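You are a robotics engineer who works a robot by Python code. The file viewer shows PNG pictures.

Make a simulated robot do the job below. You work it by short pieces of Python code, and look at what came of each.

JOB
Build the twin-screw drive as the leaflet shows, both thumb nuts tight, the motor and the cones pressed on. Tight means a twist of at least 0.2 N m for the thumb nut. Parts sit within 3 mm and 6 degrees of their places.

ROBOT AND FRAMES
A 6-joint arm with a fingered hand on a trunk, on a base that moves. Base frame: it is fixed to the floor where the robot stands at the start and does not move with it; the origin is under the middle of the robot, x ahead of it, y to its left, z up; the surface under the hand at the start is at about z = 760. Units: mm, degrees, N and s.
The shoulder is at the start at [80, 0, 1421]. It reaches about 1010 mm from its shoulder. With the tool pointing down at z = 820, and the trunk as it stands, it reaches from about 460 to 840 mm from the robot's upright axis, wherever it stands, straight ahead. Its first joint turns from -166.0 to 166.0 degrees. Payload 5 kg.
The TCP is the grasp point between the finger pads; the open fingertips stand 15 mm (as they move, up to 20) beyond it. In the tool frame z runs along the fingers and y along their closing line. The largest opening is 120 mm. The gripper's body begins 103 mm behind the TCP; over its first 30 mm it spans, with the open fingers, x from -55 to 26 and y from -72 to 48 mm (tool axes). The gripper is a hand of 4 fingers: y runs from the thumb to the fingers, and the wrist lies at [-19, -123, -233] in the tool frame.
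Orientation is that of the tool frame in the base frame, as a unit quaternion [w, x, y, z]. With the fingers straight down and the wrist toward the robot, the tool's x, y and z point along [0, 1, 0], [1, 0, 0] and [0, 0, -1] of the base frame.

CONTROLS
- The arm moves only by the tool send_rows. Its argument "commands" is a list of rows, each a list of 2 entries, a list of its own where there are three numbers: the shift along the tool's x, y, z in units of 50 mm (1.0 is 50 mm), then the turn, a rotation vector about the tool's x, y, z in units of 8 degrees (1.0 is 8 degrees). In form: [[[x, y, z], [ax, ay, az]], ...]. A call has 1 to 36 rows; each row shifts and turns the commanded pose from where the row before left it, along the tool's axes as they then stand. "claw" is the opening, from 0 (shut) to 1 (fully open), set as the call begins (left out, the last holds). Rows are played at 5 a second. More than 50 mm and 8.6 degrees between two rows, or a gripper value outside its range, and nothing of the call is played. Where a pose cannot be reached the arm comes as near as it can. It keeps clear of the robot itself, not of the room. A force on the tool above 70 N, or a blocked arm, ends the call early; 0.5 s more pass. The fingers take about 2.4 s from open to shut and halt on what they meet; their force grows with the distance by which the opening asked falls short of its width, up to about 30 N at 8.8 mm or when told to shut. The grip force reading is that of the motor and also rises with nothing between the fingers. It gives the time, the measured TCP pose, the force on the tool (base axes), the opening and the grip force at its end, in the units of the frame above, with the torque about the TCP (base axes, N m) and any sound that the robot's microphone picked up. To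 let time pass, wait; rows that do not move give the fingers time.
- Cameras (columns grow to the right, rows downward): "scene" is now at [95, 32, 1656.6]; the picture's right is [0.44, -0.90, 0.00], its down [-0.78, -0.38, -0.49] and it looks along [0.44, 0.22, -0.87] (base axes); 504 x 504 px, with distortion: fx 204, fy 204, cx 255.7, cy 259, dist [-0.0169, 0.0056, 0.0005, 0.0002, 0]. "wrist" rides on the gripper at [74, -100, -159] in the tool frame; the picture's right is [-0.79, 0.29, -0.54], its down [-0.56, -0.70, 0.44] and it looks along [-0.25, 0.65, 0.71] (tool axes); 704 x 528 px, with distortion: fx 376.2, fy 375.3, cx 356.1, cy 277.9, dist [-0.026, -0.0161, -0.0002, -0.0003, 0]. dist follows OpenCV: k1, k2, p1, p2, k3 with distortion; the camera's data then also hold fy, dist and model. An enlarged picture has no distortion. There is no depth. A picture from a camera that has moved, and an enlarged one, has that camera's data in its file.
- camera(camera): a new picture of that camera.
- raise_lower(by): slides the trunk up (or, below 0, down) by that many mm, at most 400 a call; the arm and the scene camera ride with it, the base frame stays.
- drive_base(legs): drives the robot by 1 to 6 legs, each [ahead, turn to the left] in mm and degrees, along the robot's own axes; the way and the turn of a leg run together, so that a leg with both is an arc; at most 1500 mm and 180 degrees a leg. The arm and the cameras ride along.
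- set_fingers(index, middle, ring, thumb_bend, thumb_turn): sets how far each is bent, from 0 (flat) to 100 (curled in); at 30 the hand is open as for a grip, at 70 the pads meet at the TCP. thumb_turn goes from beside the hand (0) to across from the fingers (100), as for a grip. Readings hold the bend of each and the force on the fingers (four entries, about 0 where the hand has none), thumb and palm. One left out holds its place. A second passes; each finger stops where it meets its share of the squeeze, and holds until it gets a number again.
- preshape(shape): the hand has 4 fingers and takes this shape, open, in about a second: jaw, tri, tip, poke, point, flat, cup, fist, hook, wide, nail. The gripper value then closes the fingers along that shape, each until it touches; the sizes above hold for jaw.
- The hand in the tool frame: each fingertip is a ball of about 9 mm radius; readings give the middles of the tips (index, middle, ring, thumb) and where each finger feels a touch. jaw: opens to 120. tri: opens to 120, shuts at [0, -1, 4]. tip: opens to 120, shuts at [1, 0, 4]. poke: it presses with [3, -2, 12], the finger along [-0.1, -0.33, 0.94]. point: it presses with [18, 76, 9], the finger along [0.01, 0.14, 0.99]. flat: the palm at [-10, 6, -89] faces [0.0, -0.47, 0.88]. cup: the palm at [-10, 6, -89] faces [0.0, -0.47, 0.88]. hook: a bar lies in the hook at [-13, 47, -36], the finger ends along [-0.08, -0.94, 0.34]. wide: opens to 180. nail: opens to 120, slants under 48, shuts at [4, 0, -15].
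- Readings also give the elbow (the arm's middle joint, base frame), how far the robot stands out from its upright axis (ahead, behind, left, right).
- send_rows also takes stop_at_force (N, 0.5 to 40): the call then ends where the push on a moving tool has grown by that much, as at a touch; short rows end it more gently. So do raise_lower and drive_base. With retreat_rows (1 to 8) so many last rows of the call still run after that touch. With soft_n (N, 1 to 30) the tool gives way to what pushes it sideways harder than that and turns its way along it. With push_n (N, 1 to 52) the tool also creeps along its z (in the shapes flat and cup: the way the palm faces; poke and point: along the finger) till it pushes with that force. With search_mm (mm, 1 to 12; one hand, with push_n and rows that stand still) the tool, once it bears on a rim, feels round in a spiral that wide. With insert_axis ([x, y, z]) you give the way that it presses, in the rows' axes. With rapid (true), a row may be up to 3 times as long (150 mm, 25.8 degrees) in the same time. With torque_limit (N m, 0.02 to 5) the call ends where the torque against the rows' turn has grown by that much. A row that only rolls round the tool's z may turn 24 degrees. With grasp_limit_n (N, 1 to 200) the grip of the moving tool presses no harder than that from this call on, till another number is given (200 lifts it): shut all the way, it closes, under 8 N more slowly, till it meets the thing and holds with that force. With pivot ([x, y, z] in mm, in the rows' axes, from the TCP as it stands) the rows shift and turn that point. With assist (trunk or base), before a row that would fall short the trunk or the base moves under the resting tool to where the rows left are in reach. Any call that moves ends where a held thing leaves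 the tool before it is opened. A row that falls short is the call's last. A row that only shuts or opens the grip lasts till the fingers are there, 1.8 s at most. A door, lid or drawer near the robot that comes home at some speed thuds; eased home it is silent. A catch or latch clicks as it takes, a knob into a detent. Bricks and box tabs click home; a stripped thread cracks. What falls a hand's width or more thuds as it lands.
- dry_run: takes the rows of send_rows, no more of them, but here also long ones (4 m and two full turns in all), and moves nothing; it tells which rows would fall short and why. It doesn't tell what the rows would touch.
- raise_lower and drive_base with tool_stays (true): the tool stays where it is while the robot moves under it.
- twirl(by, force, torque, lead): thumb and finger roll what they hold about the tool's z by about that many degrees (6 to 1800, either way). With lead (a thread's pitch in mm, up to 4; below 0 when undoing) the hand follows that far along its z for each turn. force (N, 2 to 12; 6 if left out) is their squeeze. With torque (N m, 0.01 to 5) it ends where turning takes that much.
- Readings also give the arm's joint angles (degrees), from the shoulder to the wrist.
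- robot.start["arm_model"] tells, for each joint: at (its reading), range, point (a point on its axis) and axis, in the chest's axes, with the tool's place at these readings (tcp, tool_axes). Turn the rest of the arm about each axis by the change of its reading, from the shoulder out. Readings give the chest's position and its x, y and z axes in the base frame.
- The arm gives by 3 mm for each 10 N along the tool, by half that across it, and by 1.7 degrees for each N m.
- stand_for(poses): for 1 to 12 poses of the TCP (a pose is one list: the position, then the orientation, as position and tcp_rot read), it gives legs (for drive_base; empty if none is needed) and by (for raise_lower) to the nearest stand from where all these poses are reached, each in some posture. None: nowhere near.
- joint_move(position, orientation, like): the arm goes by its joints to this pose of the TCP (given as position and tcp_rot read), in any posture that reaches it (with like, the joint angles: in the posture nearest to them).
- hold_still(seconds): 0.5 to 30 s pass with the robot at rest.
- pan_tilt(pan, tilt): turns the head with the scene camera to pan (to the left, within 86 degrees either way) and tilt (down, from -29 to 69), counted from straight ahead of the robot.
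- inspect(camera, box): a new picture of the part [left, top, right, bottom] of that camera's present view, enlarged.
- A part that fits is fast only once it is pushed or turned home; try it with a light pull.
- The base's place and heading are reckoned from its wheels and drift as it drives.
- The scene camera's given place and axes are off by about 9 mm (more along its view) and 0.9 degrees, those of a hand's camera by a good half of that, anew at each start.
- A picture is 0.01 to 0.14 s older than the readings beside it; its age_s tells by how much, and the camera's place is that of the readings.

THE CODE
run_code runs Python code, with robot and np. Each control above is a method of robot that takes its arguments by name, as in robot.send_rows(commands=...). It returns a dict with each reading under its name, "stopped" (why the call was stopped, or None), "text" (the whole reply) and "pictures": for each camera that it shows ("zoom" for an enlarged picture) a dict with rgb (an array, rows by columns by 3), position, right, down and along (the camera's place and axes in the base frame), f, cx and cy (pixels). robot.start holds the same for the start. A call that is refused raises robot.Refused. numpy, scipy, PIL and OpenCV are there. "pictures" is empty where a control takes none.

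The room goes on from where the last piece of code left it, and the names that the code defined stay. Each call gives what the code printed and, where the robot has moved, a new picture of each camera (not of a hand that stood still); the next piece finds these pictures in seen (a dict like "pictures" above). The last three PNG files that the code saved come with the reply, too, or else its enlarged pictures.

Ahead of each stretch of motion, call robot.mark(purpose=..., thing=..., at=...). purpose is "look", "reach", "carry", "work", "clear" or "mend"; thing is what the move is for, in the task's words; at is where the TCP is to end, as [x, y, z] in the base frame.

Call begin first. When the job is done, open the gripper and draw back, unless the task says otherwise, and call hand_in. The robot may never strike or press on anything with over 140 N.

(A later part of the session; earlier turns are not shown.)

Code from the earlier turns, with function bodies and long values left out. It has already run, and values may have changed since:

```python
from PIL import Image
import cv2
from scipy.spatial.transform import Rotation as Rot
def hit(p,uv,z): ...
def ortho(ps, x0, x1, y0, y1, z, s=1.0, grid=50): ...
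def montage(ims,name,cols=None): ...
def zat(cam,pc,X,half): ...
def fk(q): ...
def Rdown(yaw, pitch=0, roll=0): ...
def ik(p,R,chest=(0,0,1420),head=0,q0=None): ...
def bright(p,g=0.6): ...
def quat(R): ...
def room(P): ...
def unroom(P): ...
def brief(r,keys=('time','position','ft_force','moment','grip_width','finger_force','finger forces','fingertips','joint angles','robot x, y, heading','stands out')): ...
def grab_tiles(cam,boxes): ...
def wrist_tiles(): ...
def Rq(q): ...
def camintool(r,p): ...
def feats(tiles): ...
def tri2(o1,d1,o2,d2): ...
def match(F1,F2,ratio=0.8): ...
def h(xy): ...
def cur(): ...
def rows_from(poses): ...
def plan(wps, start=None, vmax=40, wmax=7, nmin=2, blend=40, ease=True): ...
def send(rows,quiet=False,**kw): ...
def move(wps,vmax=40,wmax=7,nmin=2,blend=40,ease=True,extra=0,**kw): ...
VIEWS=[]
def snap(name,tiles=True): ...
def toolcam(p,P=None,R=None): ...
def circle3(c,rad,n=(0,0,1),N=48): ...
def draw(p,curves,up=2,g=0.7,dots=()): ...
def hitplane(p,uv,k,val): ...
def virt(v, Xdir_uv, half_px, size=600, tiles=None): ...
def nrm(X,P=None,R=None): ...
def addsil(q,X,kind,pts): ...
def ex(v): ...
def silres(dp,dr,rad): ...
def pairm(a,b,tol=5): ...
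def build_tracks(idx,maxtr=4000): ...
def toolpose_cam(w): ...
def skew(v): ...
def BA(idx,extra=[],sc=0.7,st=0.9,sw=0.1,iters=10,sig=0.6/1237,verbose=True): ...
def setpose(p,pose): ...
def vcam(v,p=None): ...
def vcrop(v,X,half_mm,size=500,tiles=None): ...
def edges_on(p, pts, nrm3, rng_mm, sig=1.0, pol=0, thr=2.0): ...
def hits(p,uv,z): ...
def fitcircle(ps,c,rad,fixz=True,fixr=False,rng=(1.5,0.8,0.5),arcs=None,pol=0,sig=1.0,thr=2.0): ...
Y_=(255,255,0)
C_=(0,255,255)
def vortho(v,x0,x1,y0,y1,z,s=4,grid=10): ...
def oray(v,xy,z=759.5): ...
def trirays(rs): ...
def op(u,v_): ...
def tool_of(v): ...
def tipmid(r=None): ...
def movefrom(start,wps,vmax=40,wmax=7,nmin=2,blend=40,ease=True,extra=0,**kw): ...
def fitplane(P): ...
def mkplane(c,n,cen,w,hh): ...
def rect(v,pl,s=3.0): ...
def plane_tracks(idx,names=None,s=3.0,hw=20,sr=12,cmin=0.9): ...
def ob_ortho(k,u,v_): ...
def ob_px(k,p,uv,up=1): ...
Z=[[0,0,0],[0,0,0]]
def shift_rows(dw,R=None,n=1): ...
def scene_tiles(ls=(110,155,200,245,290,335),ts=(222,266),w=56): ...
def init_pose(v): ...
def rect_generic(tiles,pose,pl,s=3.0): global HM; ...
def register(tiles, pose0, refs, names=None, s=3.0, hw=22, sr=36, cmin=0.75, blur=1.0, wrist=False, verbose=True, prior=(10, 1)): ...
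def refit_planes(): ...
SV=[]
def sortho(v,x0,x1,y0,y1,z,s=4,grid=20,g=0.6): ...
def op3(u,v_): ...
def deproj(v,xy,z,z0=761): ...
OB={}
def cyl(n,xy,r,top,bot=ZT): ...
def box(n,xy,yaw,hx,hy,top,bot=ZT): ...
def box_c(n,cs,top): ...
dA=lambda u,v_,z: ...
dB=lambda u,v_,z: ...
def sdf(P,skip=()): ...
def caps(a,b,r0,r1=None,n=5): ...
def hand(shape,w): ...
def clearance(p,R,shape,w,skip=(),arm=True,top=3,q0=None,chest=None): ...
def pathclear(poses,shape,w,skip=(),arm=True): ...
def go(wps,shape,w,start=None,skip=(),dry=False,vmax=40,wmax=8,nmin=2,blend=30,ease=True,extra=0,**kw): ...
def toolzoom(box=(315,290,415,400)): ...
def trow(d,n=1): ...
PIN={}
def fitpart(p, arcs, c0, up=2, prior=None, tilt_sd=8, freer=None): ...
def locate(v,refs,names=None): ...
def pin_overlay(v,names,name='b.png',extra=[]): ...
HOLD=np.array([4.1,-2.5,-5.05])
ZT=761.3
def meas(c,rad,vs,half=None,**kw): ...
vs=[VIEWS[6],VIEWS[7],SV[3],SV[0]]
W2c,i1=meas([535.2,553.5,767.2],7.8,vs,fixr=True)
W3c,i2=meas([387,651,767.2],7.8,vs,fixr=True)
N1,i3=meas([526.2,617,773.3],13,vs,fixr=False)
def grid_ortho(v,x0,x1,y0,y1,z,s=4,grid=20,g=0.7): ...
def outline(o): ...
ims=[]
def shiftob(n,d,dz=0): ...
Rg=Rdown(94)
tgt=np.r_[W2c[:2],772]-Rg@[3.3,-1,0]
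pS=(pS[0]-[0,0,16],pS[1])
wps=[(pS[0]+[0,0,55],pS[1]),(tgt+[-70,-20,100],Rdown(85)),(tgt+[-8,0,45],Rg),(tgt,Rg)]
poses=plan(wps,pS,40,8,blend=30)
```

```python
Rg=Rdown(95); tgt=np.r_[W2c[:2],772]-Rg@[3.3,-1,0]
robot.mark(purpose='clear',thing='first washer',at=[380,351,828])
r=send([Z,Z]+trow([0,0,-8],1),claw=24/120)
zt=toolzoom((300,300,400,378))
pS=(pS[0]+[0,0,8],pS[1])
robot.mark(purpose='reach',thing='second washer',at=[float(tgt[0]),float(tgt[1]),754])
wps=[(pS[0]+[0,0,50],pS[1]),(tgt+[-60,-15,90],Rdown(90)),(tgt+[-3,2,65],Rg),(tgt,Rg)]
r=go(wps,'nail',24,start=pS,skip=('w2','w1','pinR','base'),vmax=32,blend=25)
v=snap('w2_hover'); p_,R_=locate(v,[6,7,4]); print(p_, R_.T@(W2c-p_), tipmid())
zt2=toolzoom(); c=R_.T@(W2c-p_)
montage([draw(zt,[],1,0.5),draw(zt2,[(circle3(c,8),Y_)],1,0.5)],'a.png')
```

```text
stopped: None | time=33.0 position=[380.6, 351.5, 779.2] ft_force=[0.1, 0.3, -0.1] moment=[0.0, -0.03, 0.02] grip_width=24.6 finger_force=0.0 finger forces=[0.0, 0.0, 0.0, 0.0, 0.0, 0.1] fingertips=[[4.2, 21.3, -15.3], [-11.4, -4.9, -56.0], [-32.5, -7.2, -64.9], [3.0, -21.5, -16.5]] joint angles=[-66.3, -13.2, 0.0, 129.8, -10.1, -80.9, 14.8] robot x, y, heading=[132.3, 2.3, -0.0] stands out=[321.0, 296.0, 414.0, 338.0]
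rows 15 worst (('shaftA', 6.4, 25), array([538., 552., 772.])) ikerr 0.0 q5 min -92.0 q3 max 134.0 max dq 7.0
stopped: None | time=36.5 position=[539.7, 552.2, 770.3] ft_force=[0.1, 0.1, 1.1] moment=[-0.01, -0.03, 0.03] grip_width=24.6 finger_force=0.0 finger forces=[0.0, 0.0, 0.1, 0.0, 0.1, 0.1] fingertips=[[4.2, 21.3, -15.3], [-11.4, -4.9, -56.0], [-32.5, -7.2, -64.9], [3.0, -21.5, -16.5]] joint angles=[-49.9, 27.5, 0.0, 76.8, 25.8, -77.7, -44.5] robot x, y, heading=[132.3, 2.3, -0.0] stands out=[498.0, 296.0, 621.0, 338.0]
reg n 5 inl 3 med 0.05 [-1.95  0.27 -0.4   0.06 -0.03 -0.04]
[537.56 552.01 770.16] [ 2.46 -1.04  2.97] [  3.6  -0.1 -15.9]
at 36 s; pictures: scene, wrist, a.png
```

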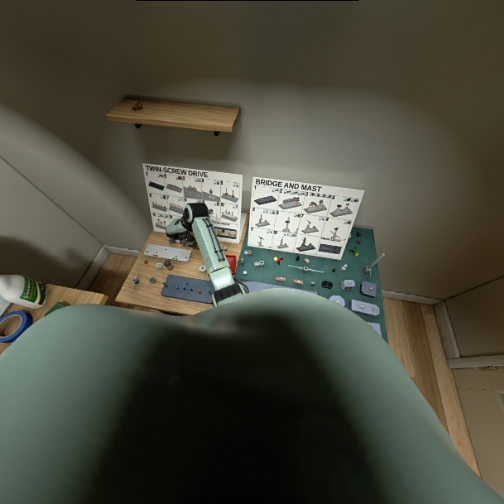

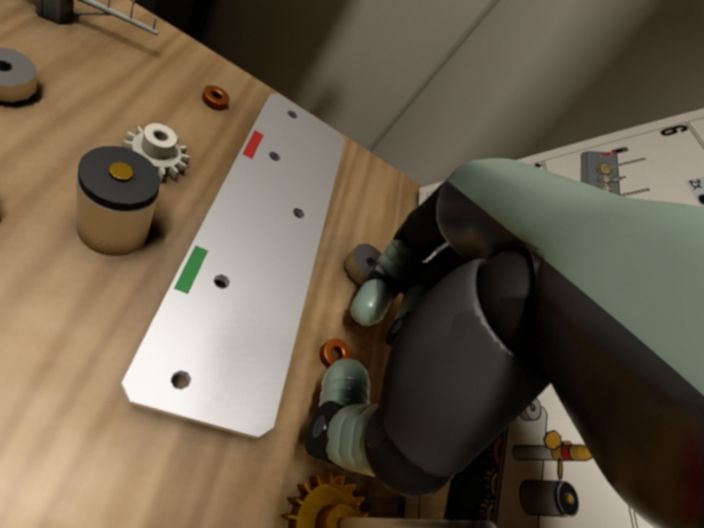

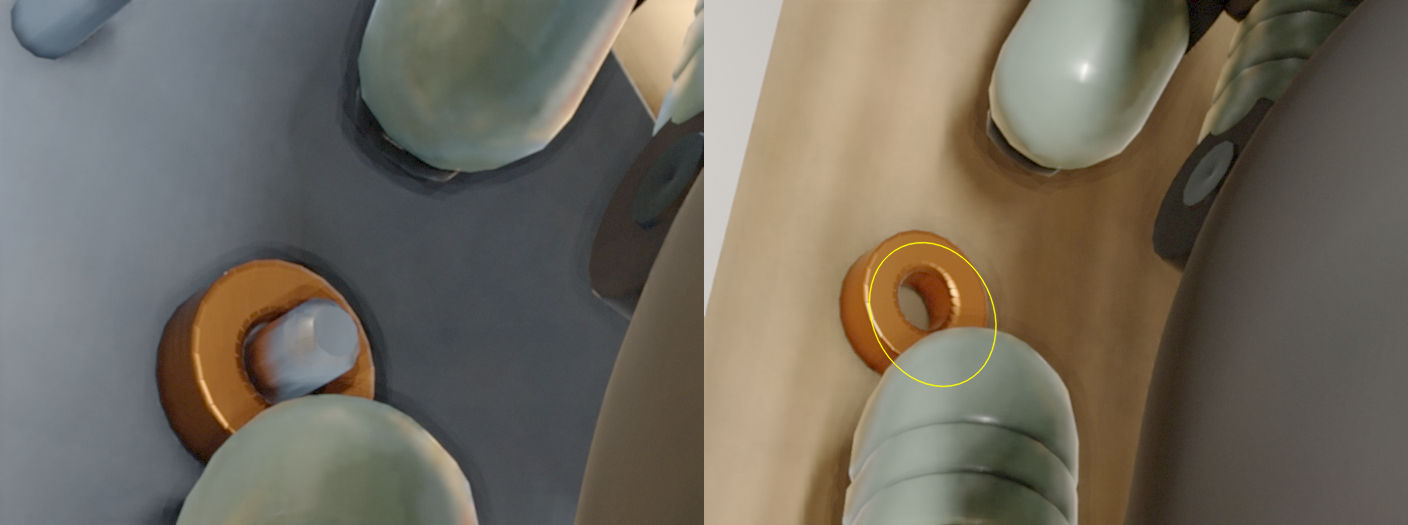

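```python
def nailpick(c,zcontact_dist,lift=32):
    # c: washer centre in the tool frame
    r=send(trow([c[0]-3.6,c[1]+1.0,zcontact_dist],max(3,int(np.ceil(zcontact_dist/4.5)))),stop_at_force=3)
    if r['stopped']: return r
    r=send([Z]*4,push_n=3)
    r=send([Z]*6,claw=0,grasp_limit_n=5,push_n=3)
    return r
c,_,q_=fitcircle([zt2],c+[0.7,0.7,0],7.8,fixr=True,rng=(1.2,0.6,0.4)); print(c,q_)
r=nailpick(c,c[2]+6+6.3)
zt=toolzoom(); cg,_,q_=fitcircle([zt],[4,-2,-12.6],7.9,fixr=True,rng=(1.2,0.6)); print(cg,q_)
Image.fromarray(draw(zt,[(circle3(cg,8),Y_)],1.5,0.6)).save('a.png')
```

```text
[3.82 0.04 2.97] (np.float64(0.08), 64)
stopped: None | time=37.6 position=[539.9, 552.6, 756.7] ft_force=[0.6, -0.4, 0.4] moment=[0.05, 0.02, 0.0] grip_width=24.6 finger_force=0.1 finger forces=[0.0, 0.0, 0.1, 0.1, 0.0, 0.1] fingertips=[[4.2, 21.3, -15.3], [-11.4, -4.9, -56.0], [-32.5, -7.2, -64.9], [3.0, -21.5, -16.5]] joint angles=[-50.0, 27.4, 0.0, 74.4, 26.0, -75.4, -45.5] robot x, y, heading=[132.3, 2.3, -0.0] stands out=[498.0, 296.0, 623.0, 338.0]
stopped: None | time=38.7 position=[539.1, 553.9, 754.8] ft_force=[-0.9, -0.6, 2.6] moment=[0.06, 0.02, 0.02] grip_width=24.1 finger_force=0.0 finger forces=[3.1, 0.0, 0.0, 0.1, 0.0, 0.0] fingertips=[[4.2, 21.3, -15.3], [-11.4, -4.9, -56.0], [-32.5, -7.2, -64.9], [3.0, -21.5, -16.5]] joint angles=[-50.0, 27.3, 0.0, 74.1, 26.2, -74.9, -45.7] robot x, y, heading=[132.3, 2.3, -0.0] stands out=[498.0, 296.0, 622.0, 338.0]
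stopped: None | time=40.9 position=[539.1, 553.8, 755.1] ft_force=[-0.3, -0.5, 3.0] moment=[-0.02, 0.04, 0.02] grip_width=10.2 finger_force=5.4 finger forces=[4.7, 0.0, 0.0, 0.0, 4.0, 0.0] fingertips=[[5.3, 12.5, -15.2], [-10.7, -3.6, -66.9], [-33.5, -6.3, -76.0], [3.1, -17.5, -17.8]] joint angles=[-50.1, 27.4, 0.0, 74.1, 26.0, -75.1, -45.6] robot x, y, heading=[132.3, 2.3, -0.0] stands out=[498.0, 296.0, 616.0, 338.0]
[  3.42  -2.56 -12.6 ] (np.float64(0.08), 37)
at 41 s; pictures: scene, wrist, a.png
```

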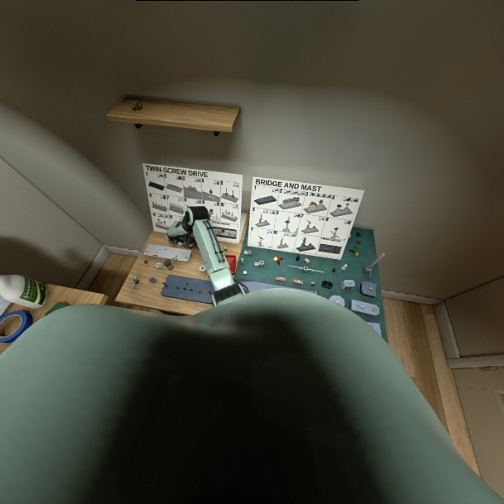

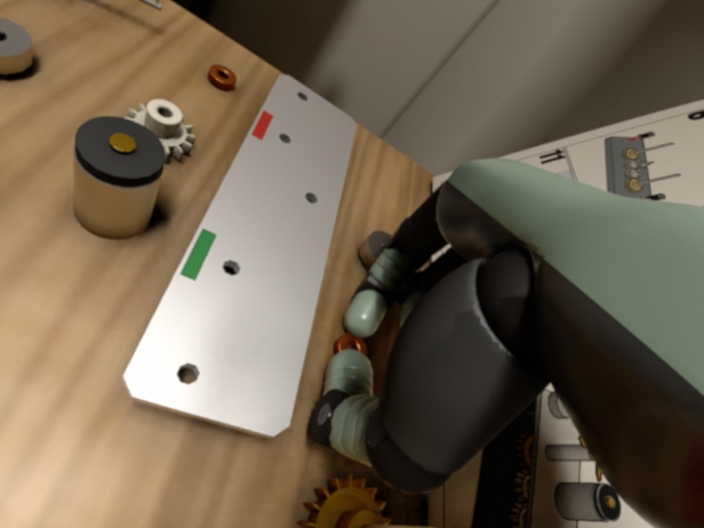

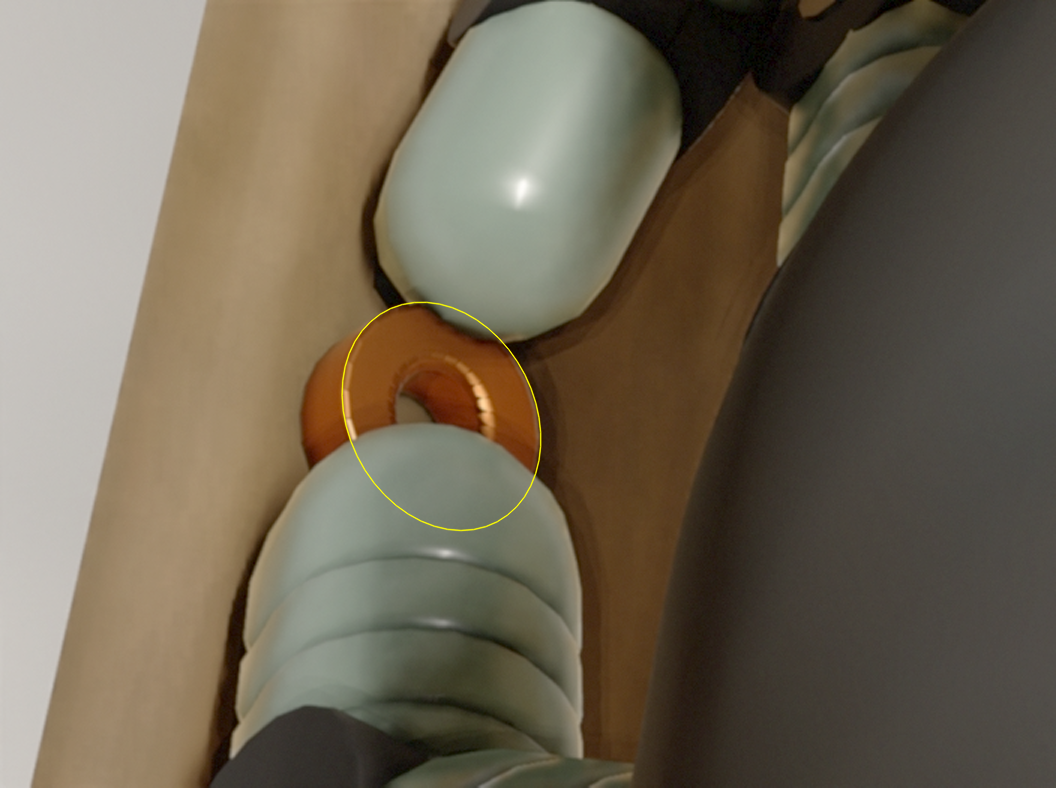

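```python
robot.mark(purpose='carry',thing='second washer to the left idler pin',at=[361,408,773])
r=send(trow([0,0,-32],4))
del OB['w2']
if r['finger forces'][0]>2.5 and r['grip_width']>7:
    Rg=Rdown(60); tgt=PIN['idlL']+[0,0,10]-Rg@HOLD; p0,R0=cur()
    r=go([(p0+[-3,2,55],R0),(p0+[-70,-30,70],Rdown(85)),(tgt+[10,8,35],Rdown(62)),(tgt,Rg)],'nail',12,vmax=32,blend=25)
    v=snap('w2_over'); p_,R_=locate(v,[6,7]); pin=R_.T@(PIN['idlL']-p_); print(p_,'pin in tool',pin)
    pin_overlay(v,PIN)
za=toolzoom((325,318,385,378)); Image.fromarray(draw(za,[],2,0.6)).save('a.png')
```

```text
stopped: None | time=42.2 position=[538.7, 553.3, 785.7] ft_force=[0.0, 0.4, -0.8] moment=[0.04, 0.03, 0.0] grip_width=8.6 finger_force=4.6 finger forces=[4.0, 0.0, 0.0, 0.0, 4.2, 0.0] fingertips=[[4.6, 10.6, -14.8], [-10.7, -3.6, -66.9], [-33.5, -6.3, -76.0], [1.8, -17.2, -15.8]] joint angles=[-50.0, 28.1, 0.0, 78.2, 25.6, -79.8, -43.3] robot x, y, heading=[132.3, 2.3, -0.0] stands out=[499.0, 296.0, 615.0, 338.0]
rows 12 worst (('shaftA', 7.1, 25), array([539., 553., 786.])) ikerr 0.0 q5 min -91.0 q3 max 129.0 max dq 8.0
stopped: None | time=45.1 position=[362.3, 409.1, 804.2] ft_force=[0.1, 0.2, -0.7] moment=[0.0, -0.03, -0.02] grip_width=8.5 finger_force=5.5 finger forces=[4.0, 0.0, 0.0, 0.1, 4.2, 0.1] fingertips=[[4.6, 10.6, -14.8], [-10.7, -3.6, -66.9], [-33.5, -6.3, -76.0], [1.8, -17.2, -15.8]] joint angles=[-69.5, -5.4, 0.0, 126.9, -5.8, -84.8, 7.9] robot x, y, heading=[132.3, 2.3, -0.0] stands out=[303.0, 296.0, 470.0, 338.0]
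reg n 129 inl 47 med 0.28 [-1.17  1.04  1.32 -0.23  0.12  0.17]
[361.23 409.1  805.72] pin in tool [ 2.85 -1.84  5.43]
at 45 s; pictures: scene, wrist, b.png, a.png
```

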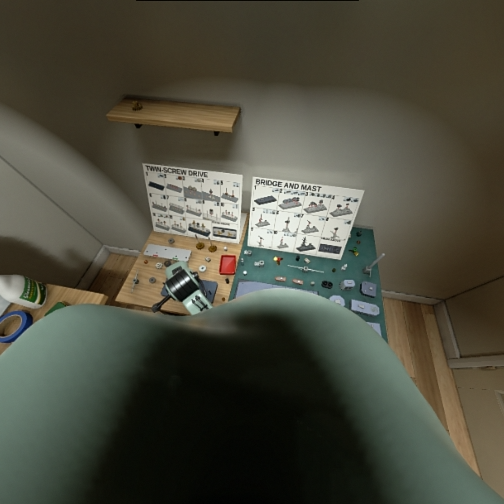

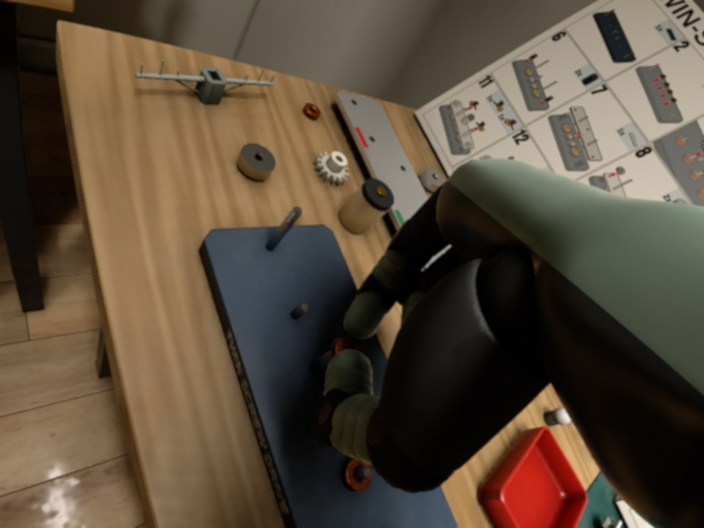

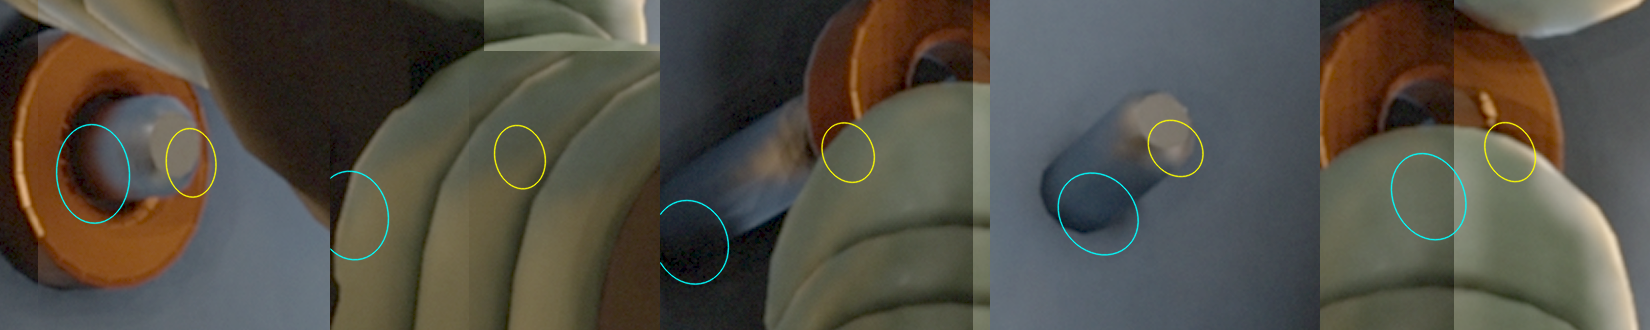

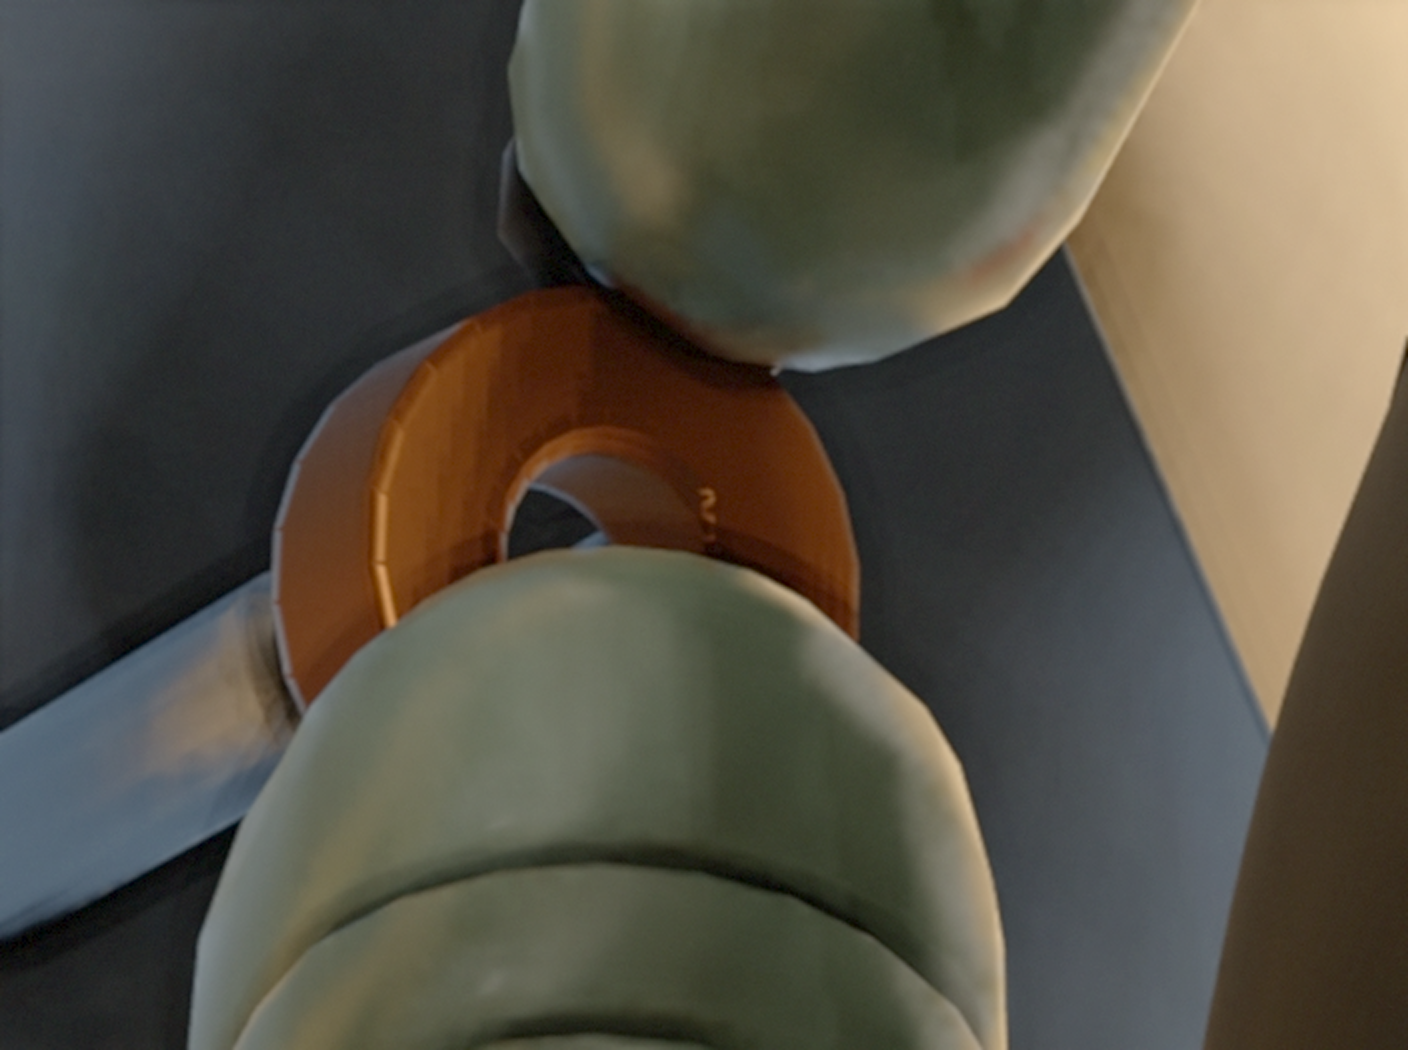

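```python
for nm in (('leaf1',),('wood',),('leaf1','wood')):
  for ref in (6,7,4):
    init_pose(v)
    try:
        ps=register(v['tiles'],v['pose'],[ref],names=nm,sr=14,wrist=True,cmin=0.85,prior=(2,0.3)); print(nm,ref,((PIN['pinL']-ps[0])@ps[1]))
    except Exception as e: print(nm,ref,'fail')
print([t['age_s'] for t in v['tiles']],[t['position'] for t in v['tiles']][::4])
```

```text
reg n 19 inl 19 med 0.01 [-0.08 -0.64  0.24 -0.01  0.11  0.01]
('leaf1',) 6 [-28.81  16.56 210.34]
reg n 15 inl 15 med 0.02 [-0.08 -0.67  0.27 -0.01  0.11 -0.  ]
('leaf1',) 7 [-28.84  16.53 210.38]
reg n 9 inl 9 med 0.03 [-0.04 -0.42  0.51 -0.01  0.06  0.06]
('leaf1',) 4 [-28.74  16.87 210.44]
reg n 59 inl 23 med 0.45 [ 1.32 -0.12 -0.11  0.26 -0.27  0.02]
('wood',) 6 [-28.3   17.65 209.21]
reg n 39 inl 13 med 0.2 [-2.26  1.57 -1.06 -0.15  0.63 -0.25]
('wood',) 7 [-27.96  17.6  209.45]
('wood',) 4 fail
reg n 78 inl 36 med 0.33 [-1.62  0.21  2.   -0.24  0.06  0.17]
('leaf1', 'wood') 6 [-28.15  17.52 212.16]
reg n 54 inl 29 med 0.12 [-1.04  0.13 -0.92 -0.03  0.32  0.02]
('leaf1', 'wood') 7 [-28.04  16.79 209.61]
reg n 9 inl 9 med 0.03 [-0.04 -0.42  0.51 -0.01  0.06  0.06]
('leaf1', 'wood') 4 [-28.74  16.87 210.44]
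[0.026, 0.026, 0.026, 0.026, 0.026, 0.026, 0.026, 0.026, 0.026, 0.026, 0.026, 0.026] [array([247. , 357.7, 961.3]), array([247. , 357.7, 961.3]), array([247. , 357.7, 961.3])]
at 45 s; pictures: none, as the robot has not moved
```

```python
rect_raw=rect
def rect(v,pl,s=3.0):
    out=rect_raw(v,pl,s)
    if out is None: return None
    M=out[1].astype(np.uint8); o=v['pose'][0]
    if abs(pl['n'][2])>.99 and pl['o'][2]<765:
        T=np.zeros_like(M); tb=np.array([unroom([x,y,pl['o'][2]]) for x,y in ((378,548),(708,548),(708,-325),(900,-335),(900,-475),(378,-475))])
        cv2.fillPoly(T,[np.round(np.c_[(tb-pl['o'])@pl['a'],(tb-pl['o'])@pl['b']]*s).astype(np.int32)],1); M&=T
    K=np.zeros_like(M)
    for n_,ob in OB.items():
        A=outline(ob); B=A.copy(); B[:,2]=ZT; P=np.vstack([A,B]); d=P-o; t=((pl['o']-o)@pl['n'])/(d@pl['n'])
        if (t<0.999).all() or (t<=0).any() or t.max()>6: continue
        if n_ in pl.get('own',()): continue
        Q=o+d*t[:,None]-pl['o']; uv=np.round(np.c_[Q@pl['a'],Q@pl['b']]*s).astype(np.int32); cv2.fillConvexPoly(K,cv2.convexHull(uv),1)
    K=cv2.dilate(K,np.ones((15,15),np.uint8))
    return out[0],(M>0)&(K==0)
refit_planes()
for nm in (('wood',),('leaf1','wood')):
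    init_pose(v); ps=register(v['tiles'],v['pose'],[6,7,4],names=nm,sr=14,wrist=True,cmin=0.85,prior=(1.5,0.2)); print(nm,((PIN['pinL']-ps[0])@ps[1]))
v['pose']=ps; ZP=777.5; pin_overlay(v,PIN); p_,R_=tool_of(v); pin=R_.T@(PIN['idlL']-p_); print(p_,'pin in tool',pin)
arcs=[([(790,392),(818,435),(845,495),(858,565),(858,635),(465,322),(420,365),(388,420),(371,488),(369,560),(382,628),(530,291)],8,0.4),
      ([(330,405),(300,452),(277,520),(272,590),(283,670),(300,712)],8,5.6),
      ([(530,487),(560,495),(590,515),(610,545)],3.3,5.3)]
c,n=fitpart(za,arcs,[4.2,-2.8,-11],prior=[(1,-3.3,0.5)],freer=[.03,.03,.1]); print(c,n,'bottom',c+6*n)
```

```text
table z 761.4454423606201 44 761.7022837342429 6
reg n 24 inl 24 med 0.08 [ 0.01 -0.99  0.17  0.01  0.15 -0.12]
('wood',) [-29.09  16.19 210.37]
reg n 67 inl 67 med 0.04 [ 0.2  -1.28 -0.25  0.08  0.12 -0.04]
('leaf1', 'wood') [-28.92  16.04 210.09]
[362.71 407.78 804.54] pin in tool [ 4.81 -1.42  4.23]
fit [  4.12  -4.18 -12.27   1.71   6.22  -0.01   0.03  -0.01] sd [0.2  0.32 0.5  0.6  0.7 ] rms 0.69
[  4.12  -4.18 -12.27] [0.03 0.11 0.99] bottom [ 4.3  -3.54 -6.31]
at 45 s; pictures: b.png
```

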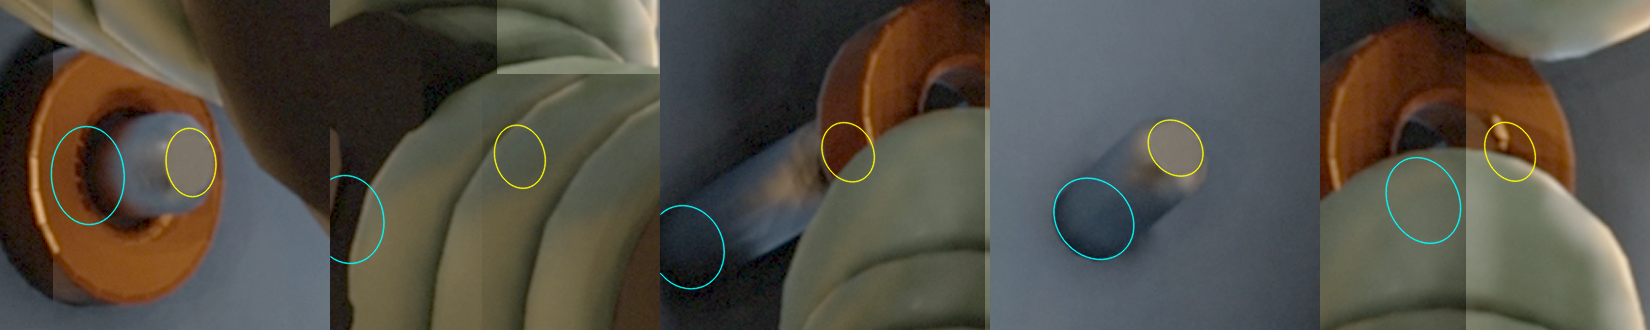

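```python
def align(R,n,frac=1.0):
    a=R@np.array(n,float); ax=np.cross(a,[0,0,-1.]); s=np.linalg.norm(ax)
    return R if s<1e-6 else Rot.from_rotvec(ax/s*np.arcsin(s)*frac).as_matrix()@R
HOLD2=np.array([3.95,-3.15,-5.8]); Rg=align(Rdown(60),n,0.6)
t1=PIN['idlL']+[0,0,3]-Rg@HOLD2; t2=np.r_[PIN['idlL'][:2],ZP+2.0]-Rg@HOLD2
print(clearance(t2,Rg,'nail',24,('idlL','base')))
rows=rows_from(plan([(t1,Rg)],(p_,R_),vmax=5,wmax=2))+rows_from(plan([(t2,Rg)],(t1,Rg),vmax=4,ease=False))
r=send(rows,stop_at_force=2.5); CMD=(t2,Rg)
za=toolzoom((315,290,415,378)); Image.fromarray(draw(za,[],1.5,0.5)).save('a.png')
```

```text
([('pinion pin', 5.6, 0), ('idlR', 6.3, 15), ('pinL', 11.5, 0)], 'q=[-70.  -4. 122.  -6. -85.   8.] err=0')
stopped: stopped in row 6: the force on the tool changed by as much as was asked; the commanded pose now lies on the row's line, as far along as the tool got | time=46.7 position=[363.4, 409.8, 792.3] ft_force=[0.3, -0.7, 0.9] moment=[0.0, 0.0, 0.01] grip_width=8.4 finger_force=5.5 finger forces=[3.9, 0.0, 0.0, 0.0, 4.4, 0.0] fingertips=[[4.6, 10.6, -14.8], [-10.7, -3.6, -66.9], [-33.5, -6.3, -76.0], [1.8, -17.2, -15.8]] joint angles=[-69.4, -3.1, 0.0, 124.0, -5.8, -88.3, 8.0] robot x, y, heading=[132.3, 2.3, -0.0] stands out=[306.0, 296.0, 473.0, 338.0]
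at 47 s; pictures: scene, wrist, a.png
```

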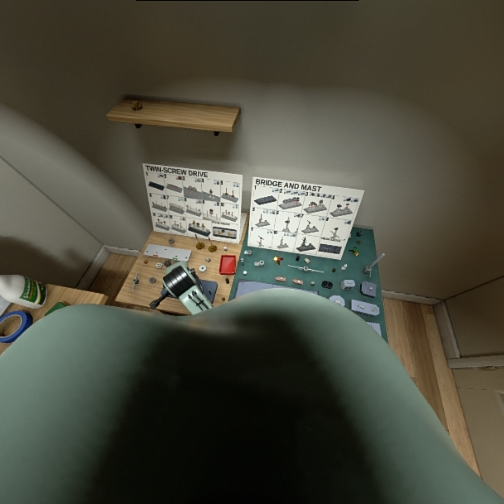

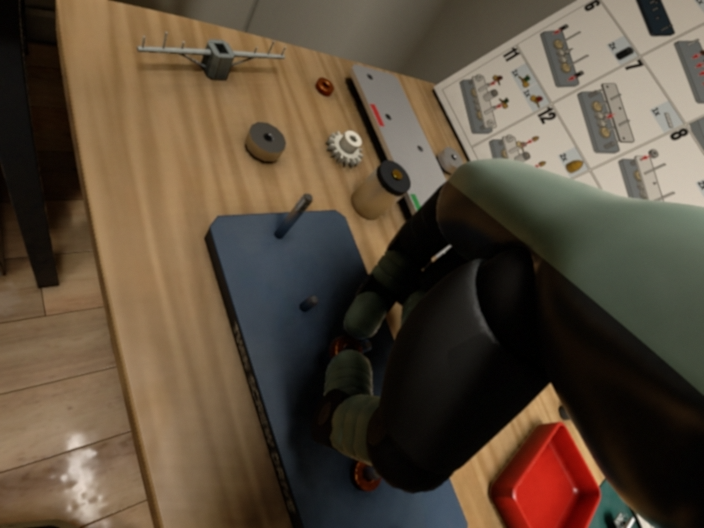

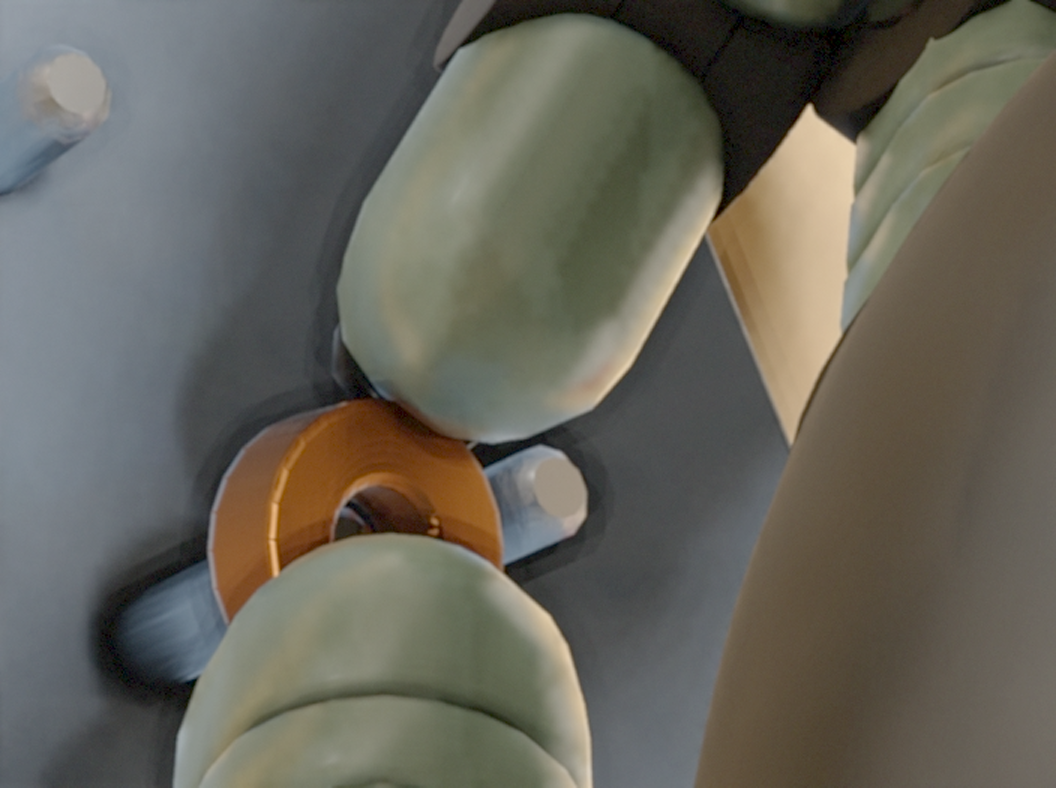

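```python
def locate(v,refs,names=None):
    init_pose(v); v['pose']=register(v['tiles'],v['pose'],refs,names=names or ('leaf1','wood'),sr=14,wrist=True,cmin=0.85,prior=(1.5,0.2)); return tool_of(v)
v=snap('w2_touch'); p_,R_=locate(v,[6,7,9]); pin=R_.T@(PIN['idlL']-p_); print(p_,t1,'pin in tool',pin,'up',R_.T@[0,0,-1])
za=toolzoom((325,318,385,378)); Image.fromarray(draw(za,[(circle3(pin,2,R_[2]),C_),(circle3(c+.4*n,8,n),Y_),(circle3(c+5.3*n,3.3,n),Y_)],2,0.5)).save('a.png')
pin_overlay(v,PIN)
```

```text
reg n 111 inl 105 med 0.04 [ 0.37 -1.5   1.62  0.12 -0.01 -0.03]
[363.25 408.7  793.92] [362.75 409.3  797.36] pin in tool [ 4.72 -2.93 -6.22] up [0.01 0.07 1.  ]
at 47 s; pictures: a.png, b.png
```

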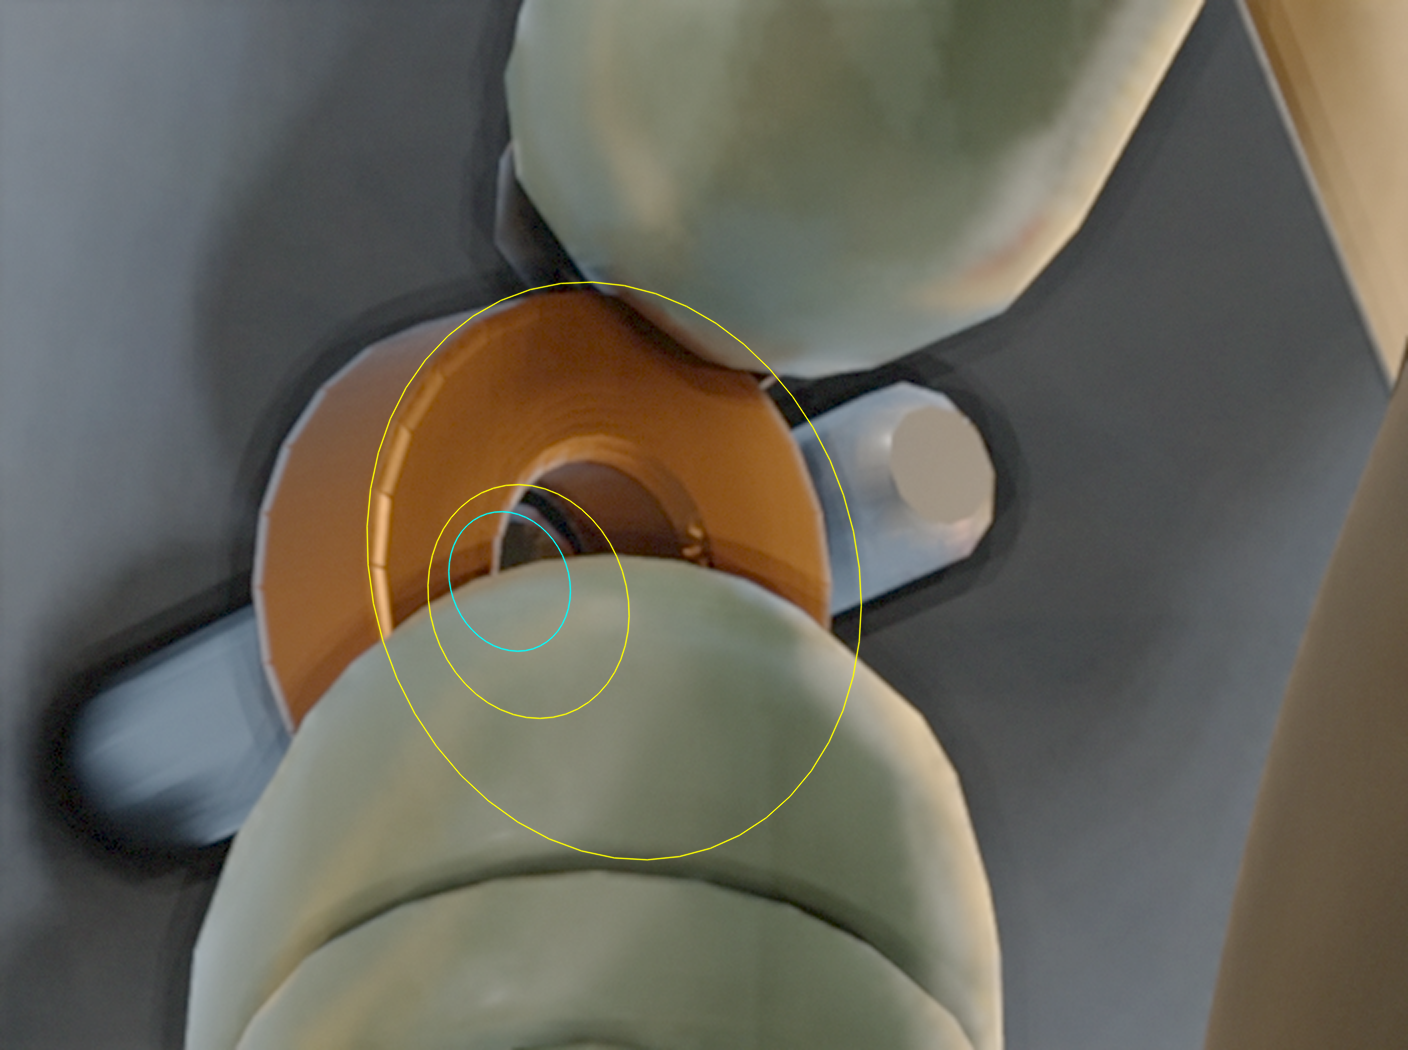

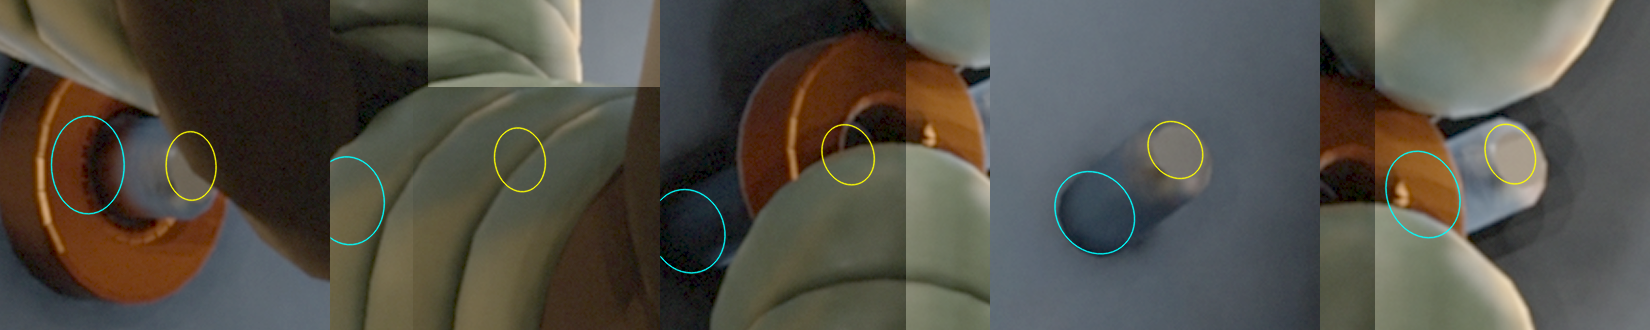

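```python
arcs=[([(760,385),(795,435),(820,505),(831,575),(830,620),(465,333),(425,377),(393,430),(378,495),(373,565),(380,635),(530,297)],8,0.4),
      ([(365,347),(320,388),(283,445),(260,515),(253,588),(265,662),(290,730)],8,5.6),
      ([(528,488),(555,503),(572,525),(583,550)],3.3,5.3)]
c,n=fitpart(za,arcs,[4.2,-2.8,-11],prior=[(1,-3.6,0.5)],freer=[.03,.03,.1],tilt_sd=15); print(c,n,'bottom',c+6*n,'mid',c+3*n)
```

```text
fit [  4.48  -4.98 -12.68   9.6    7.98  -0.02   0.05  -0.04] sd [0.2  0.33 0.51 0.51 0.62] rms 0.98
[  4.48  -4.98 -12.68] [0.17 0.14 0.98] bottom [ 5.47 -4.16 -6.82] mid [ 4.97 -4.57 -9.75]
at 47 s; pictures: none, as the robot has not moved
```

```python
up=R_.T@np.array([0,0,-1.])
r=send(trow(np.array([0.65,0.6,0]),1)+trow(up*3,2)+trow(up*17,5),stop_at_force=4)
za=toolzoom((315,290,415,378)); Image.fromarray(draw(za,[],1.5,0.5)).save('a.png')
```

```text
stopped: None | time=48.6 position=[361.7, 411.4, 773.1] ft_force=[0.6, -0.1, 1.0] moment=[0.02, 0.0, -0.02] grip_width=7.7 finger_force=4.6 finger forces=[4.1, 0.0, 0.1, 0.0, 5.0, 0.1] fingertips=[[5.0, 12.2, -15.1], [-10.8, -3.7, -66.5], [-32.6, -5.9, -75.3], [1.8, -17.2, -15.8]] joint angles=[-69.5, -4.1, 0.0, 121.5, -5.8, -84.8, 8.4] robot x, y, heading=[132.3, 2.3, -0.0] stands out=[306.0, 296.0, 474.0, 338.0]
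at 49 s; pictures: scene, wrist, a.png
```

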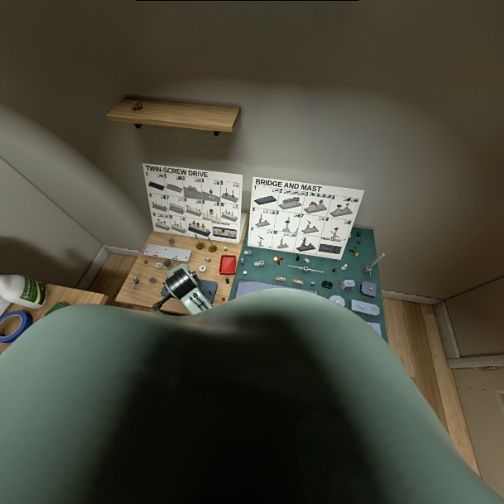

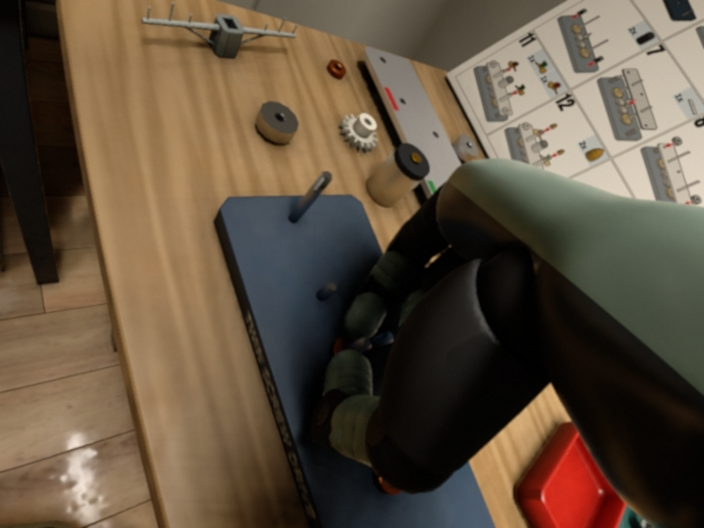

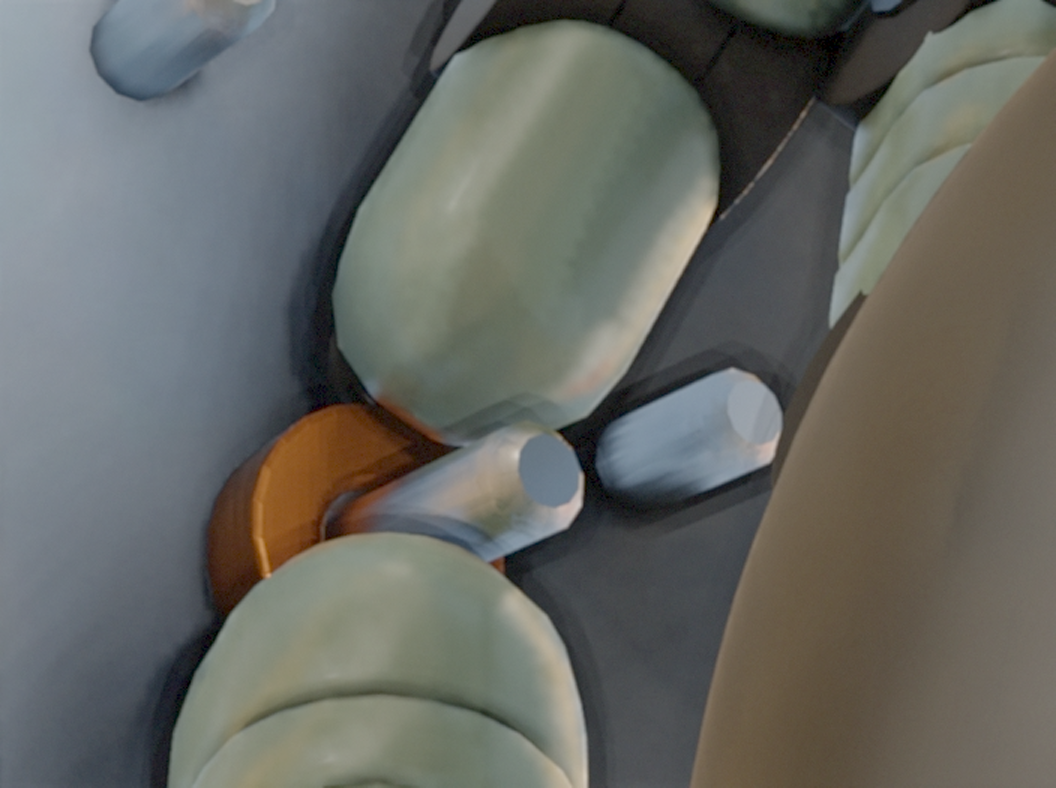

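```python
cyl('w2',PIN['idlL'],8,783.6)
for yaw in (75,80,105,110,115,120):
    R=Rdown(yaw); p=np.r_[W3c[:2],754.5]-R@[3.3,-1,0]; print(yaw,*clearance(p,R,'nail',24,skip=('w3',)))
pS=(p_+R_@(np.array([0.65,0.6,0])+up*20),R_)
robot.mark(purpose='clear',thing='second washer',at=[362,410,800])
r=send([Z,Z]+trow(-up*10,1),claw=24/120); pS=(pS[0]+[0,0,10],pS[1])
zt=toolzoom((300,300,400,378))
Rg=Rdown(114); tgt=np.r_[W3c[:2],772]-Rg@[3.3,-1,0]
robot.mark(purpose='reach',thing='third washer',at=[float(tgt[0]),float(tgt[1]),754])
wps=[(pS[0]+[0,0,55],Rdown(62)),(tgt+[-10,-70,65],Rdown(105)),(tgt+[0,-2,40],Rg),(tgt,Rg)]
r=go(wps,'nail',24,start=pS,skip=('w3','w2','idlL','base'),vmax=36,blend=25)
v=snap('w3_hover'); init_pose(v); p_,R_=tool_of(v); c=R_.T@(W3c-p_); print(c)
zt2=toolzoom(); c,_,q_=fitcircle([zt2],c,7.8,fixr=True,rng=(2.5,1.2,0.6,0.4)); print(c,q_)
montage([draw(zt,[],1,0.5),draw(zt2,[(circle3(c,8),Y_)],1,0.5)],'a.png')
```

```text
75 [('top', 3.4, 38), ('idler1', 8.8, 19), ('idler1h', 12.0, 19)] q=[-72.  25.  77.   2. -66.  -3.] err=0
80 [('top', 3.5, 39), ('idler1', 6.6, 19), ('idler1h', 8.4, 19)] q=[-71.  26.  76.   6. -66. -10.] err=0
105 [('idler1h', 2.3, 19), ('idler1', 4.1, 19), ('top', 7.6, 37)] q=[-67.  31.  68.  23. -70. -41.] err=0
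110 [('idler1h', 4.3, 19), ('idler1', 4.7, 19), ('top', 8.4, 34)] q=[-66.  32.  66.  26. -72. -46.] err=0
115 [('idler1', 6.0, 19), ('idler1h', 7.2, 19), ('top', 8.8, 34)] q=[-65.  34.  63.  29. -73. -52.] err=0
120 [('top', 5.7, 19), ('idler1', 7.9, 19), ('idler1h', 10.6, 19)] q=[-65.  36.  60.  31. -75. -58.] err=0
stopped: None | time=50.4 position=[364.2, 409.9, 783.7] ft_force=[-0.8, 0.1, 0.2] moment=[0.01, 0.01, 0.01] grip_width=24.2 finger_force=0.0 finger forces=[0.0, 0.1, 0.0, 0.0, 0.0, 0.0] fingertips=[[3.6, 21.0, -15.3], [-11.5, -4.6, -55.8], [-32.9, -8.1, -66.0], [3.1, -22.4, -16.8]] joint angles=[-69.5, -3.6, 0.0, 122.7, -5.8, -86.4, 8.3] robot x, y, heading=[132.3, 2.3, -0.0] stands out=[306.0, 296.0, 480.0, 338.0]
rows 12 worst (('idlR', 6.3, 15), array([363., 410., 784.])) ikerr 0.0 q5 min -91.0 q3 max 129.0 max dq 10.0
stopped: None | time=53.3 position=[391.9, 653.2, 771.2] ft_force=[0.5, 0.7, -0.2] moment=[0.01, -0.02, 0.0] grip_width=24.2 finger_force=0.1 finger forces=[0.1, 0.1, 0.0, 0.0, 0.0, 0.0] fingertips=[[3.6, 21.0, -15.3], [-11.5, -4.6, -55.8], [-32.9, -8.1, -66.0], [3.1, -22.4, -16.8]] joint angles=[-65.4, 33.8, 0.0, 66.0, 27.6, -74.9, -49.6] robot x, y, heading=[132.3, 2.3, -0.0] stands out=[391.0, 296.0, 719.0, 338.0]
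[ 4.39 -2.69  3.88]
[ 3.68 -1.23  3.88] (np.float64(0.03), 59)
at 53 s; pictures: scene, wrist, a.png
```

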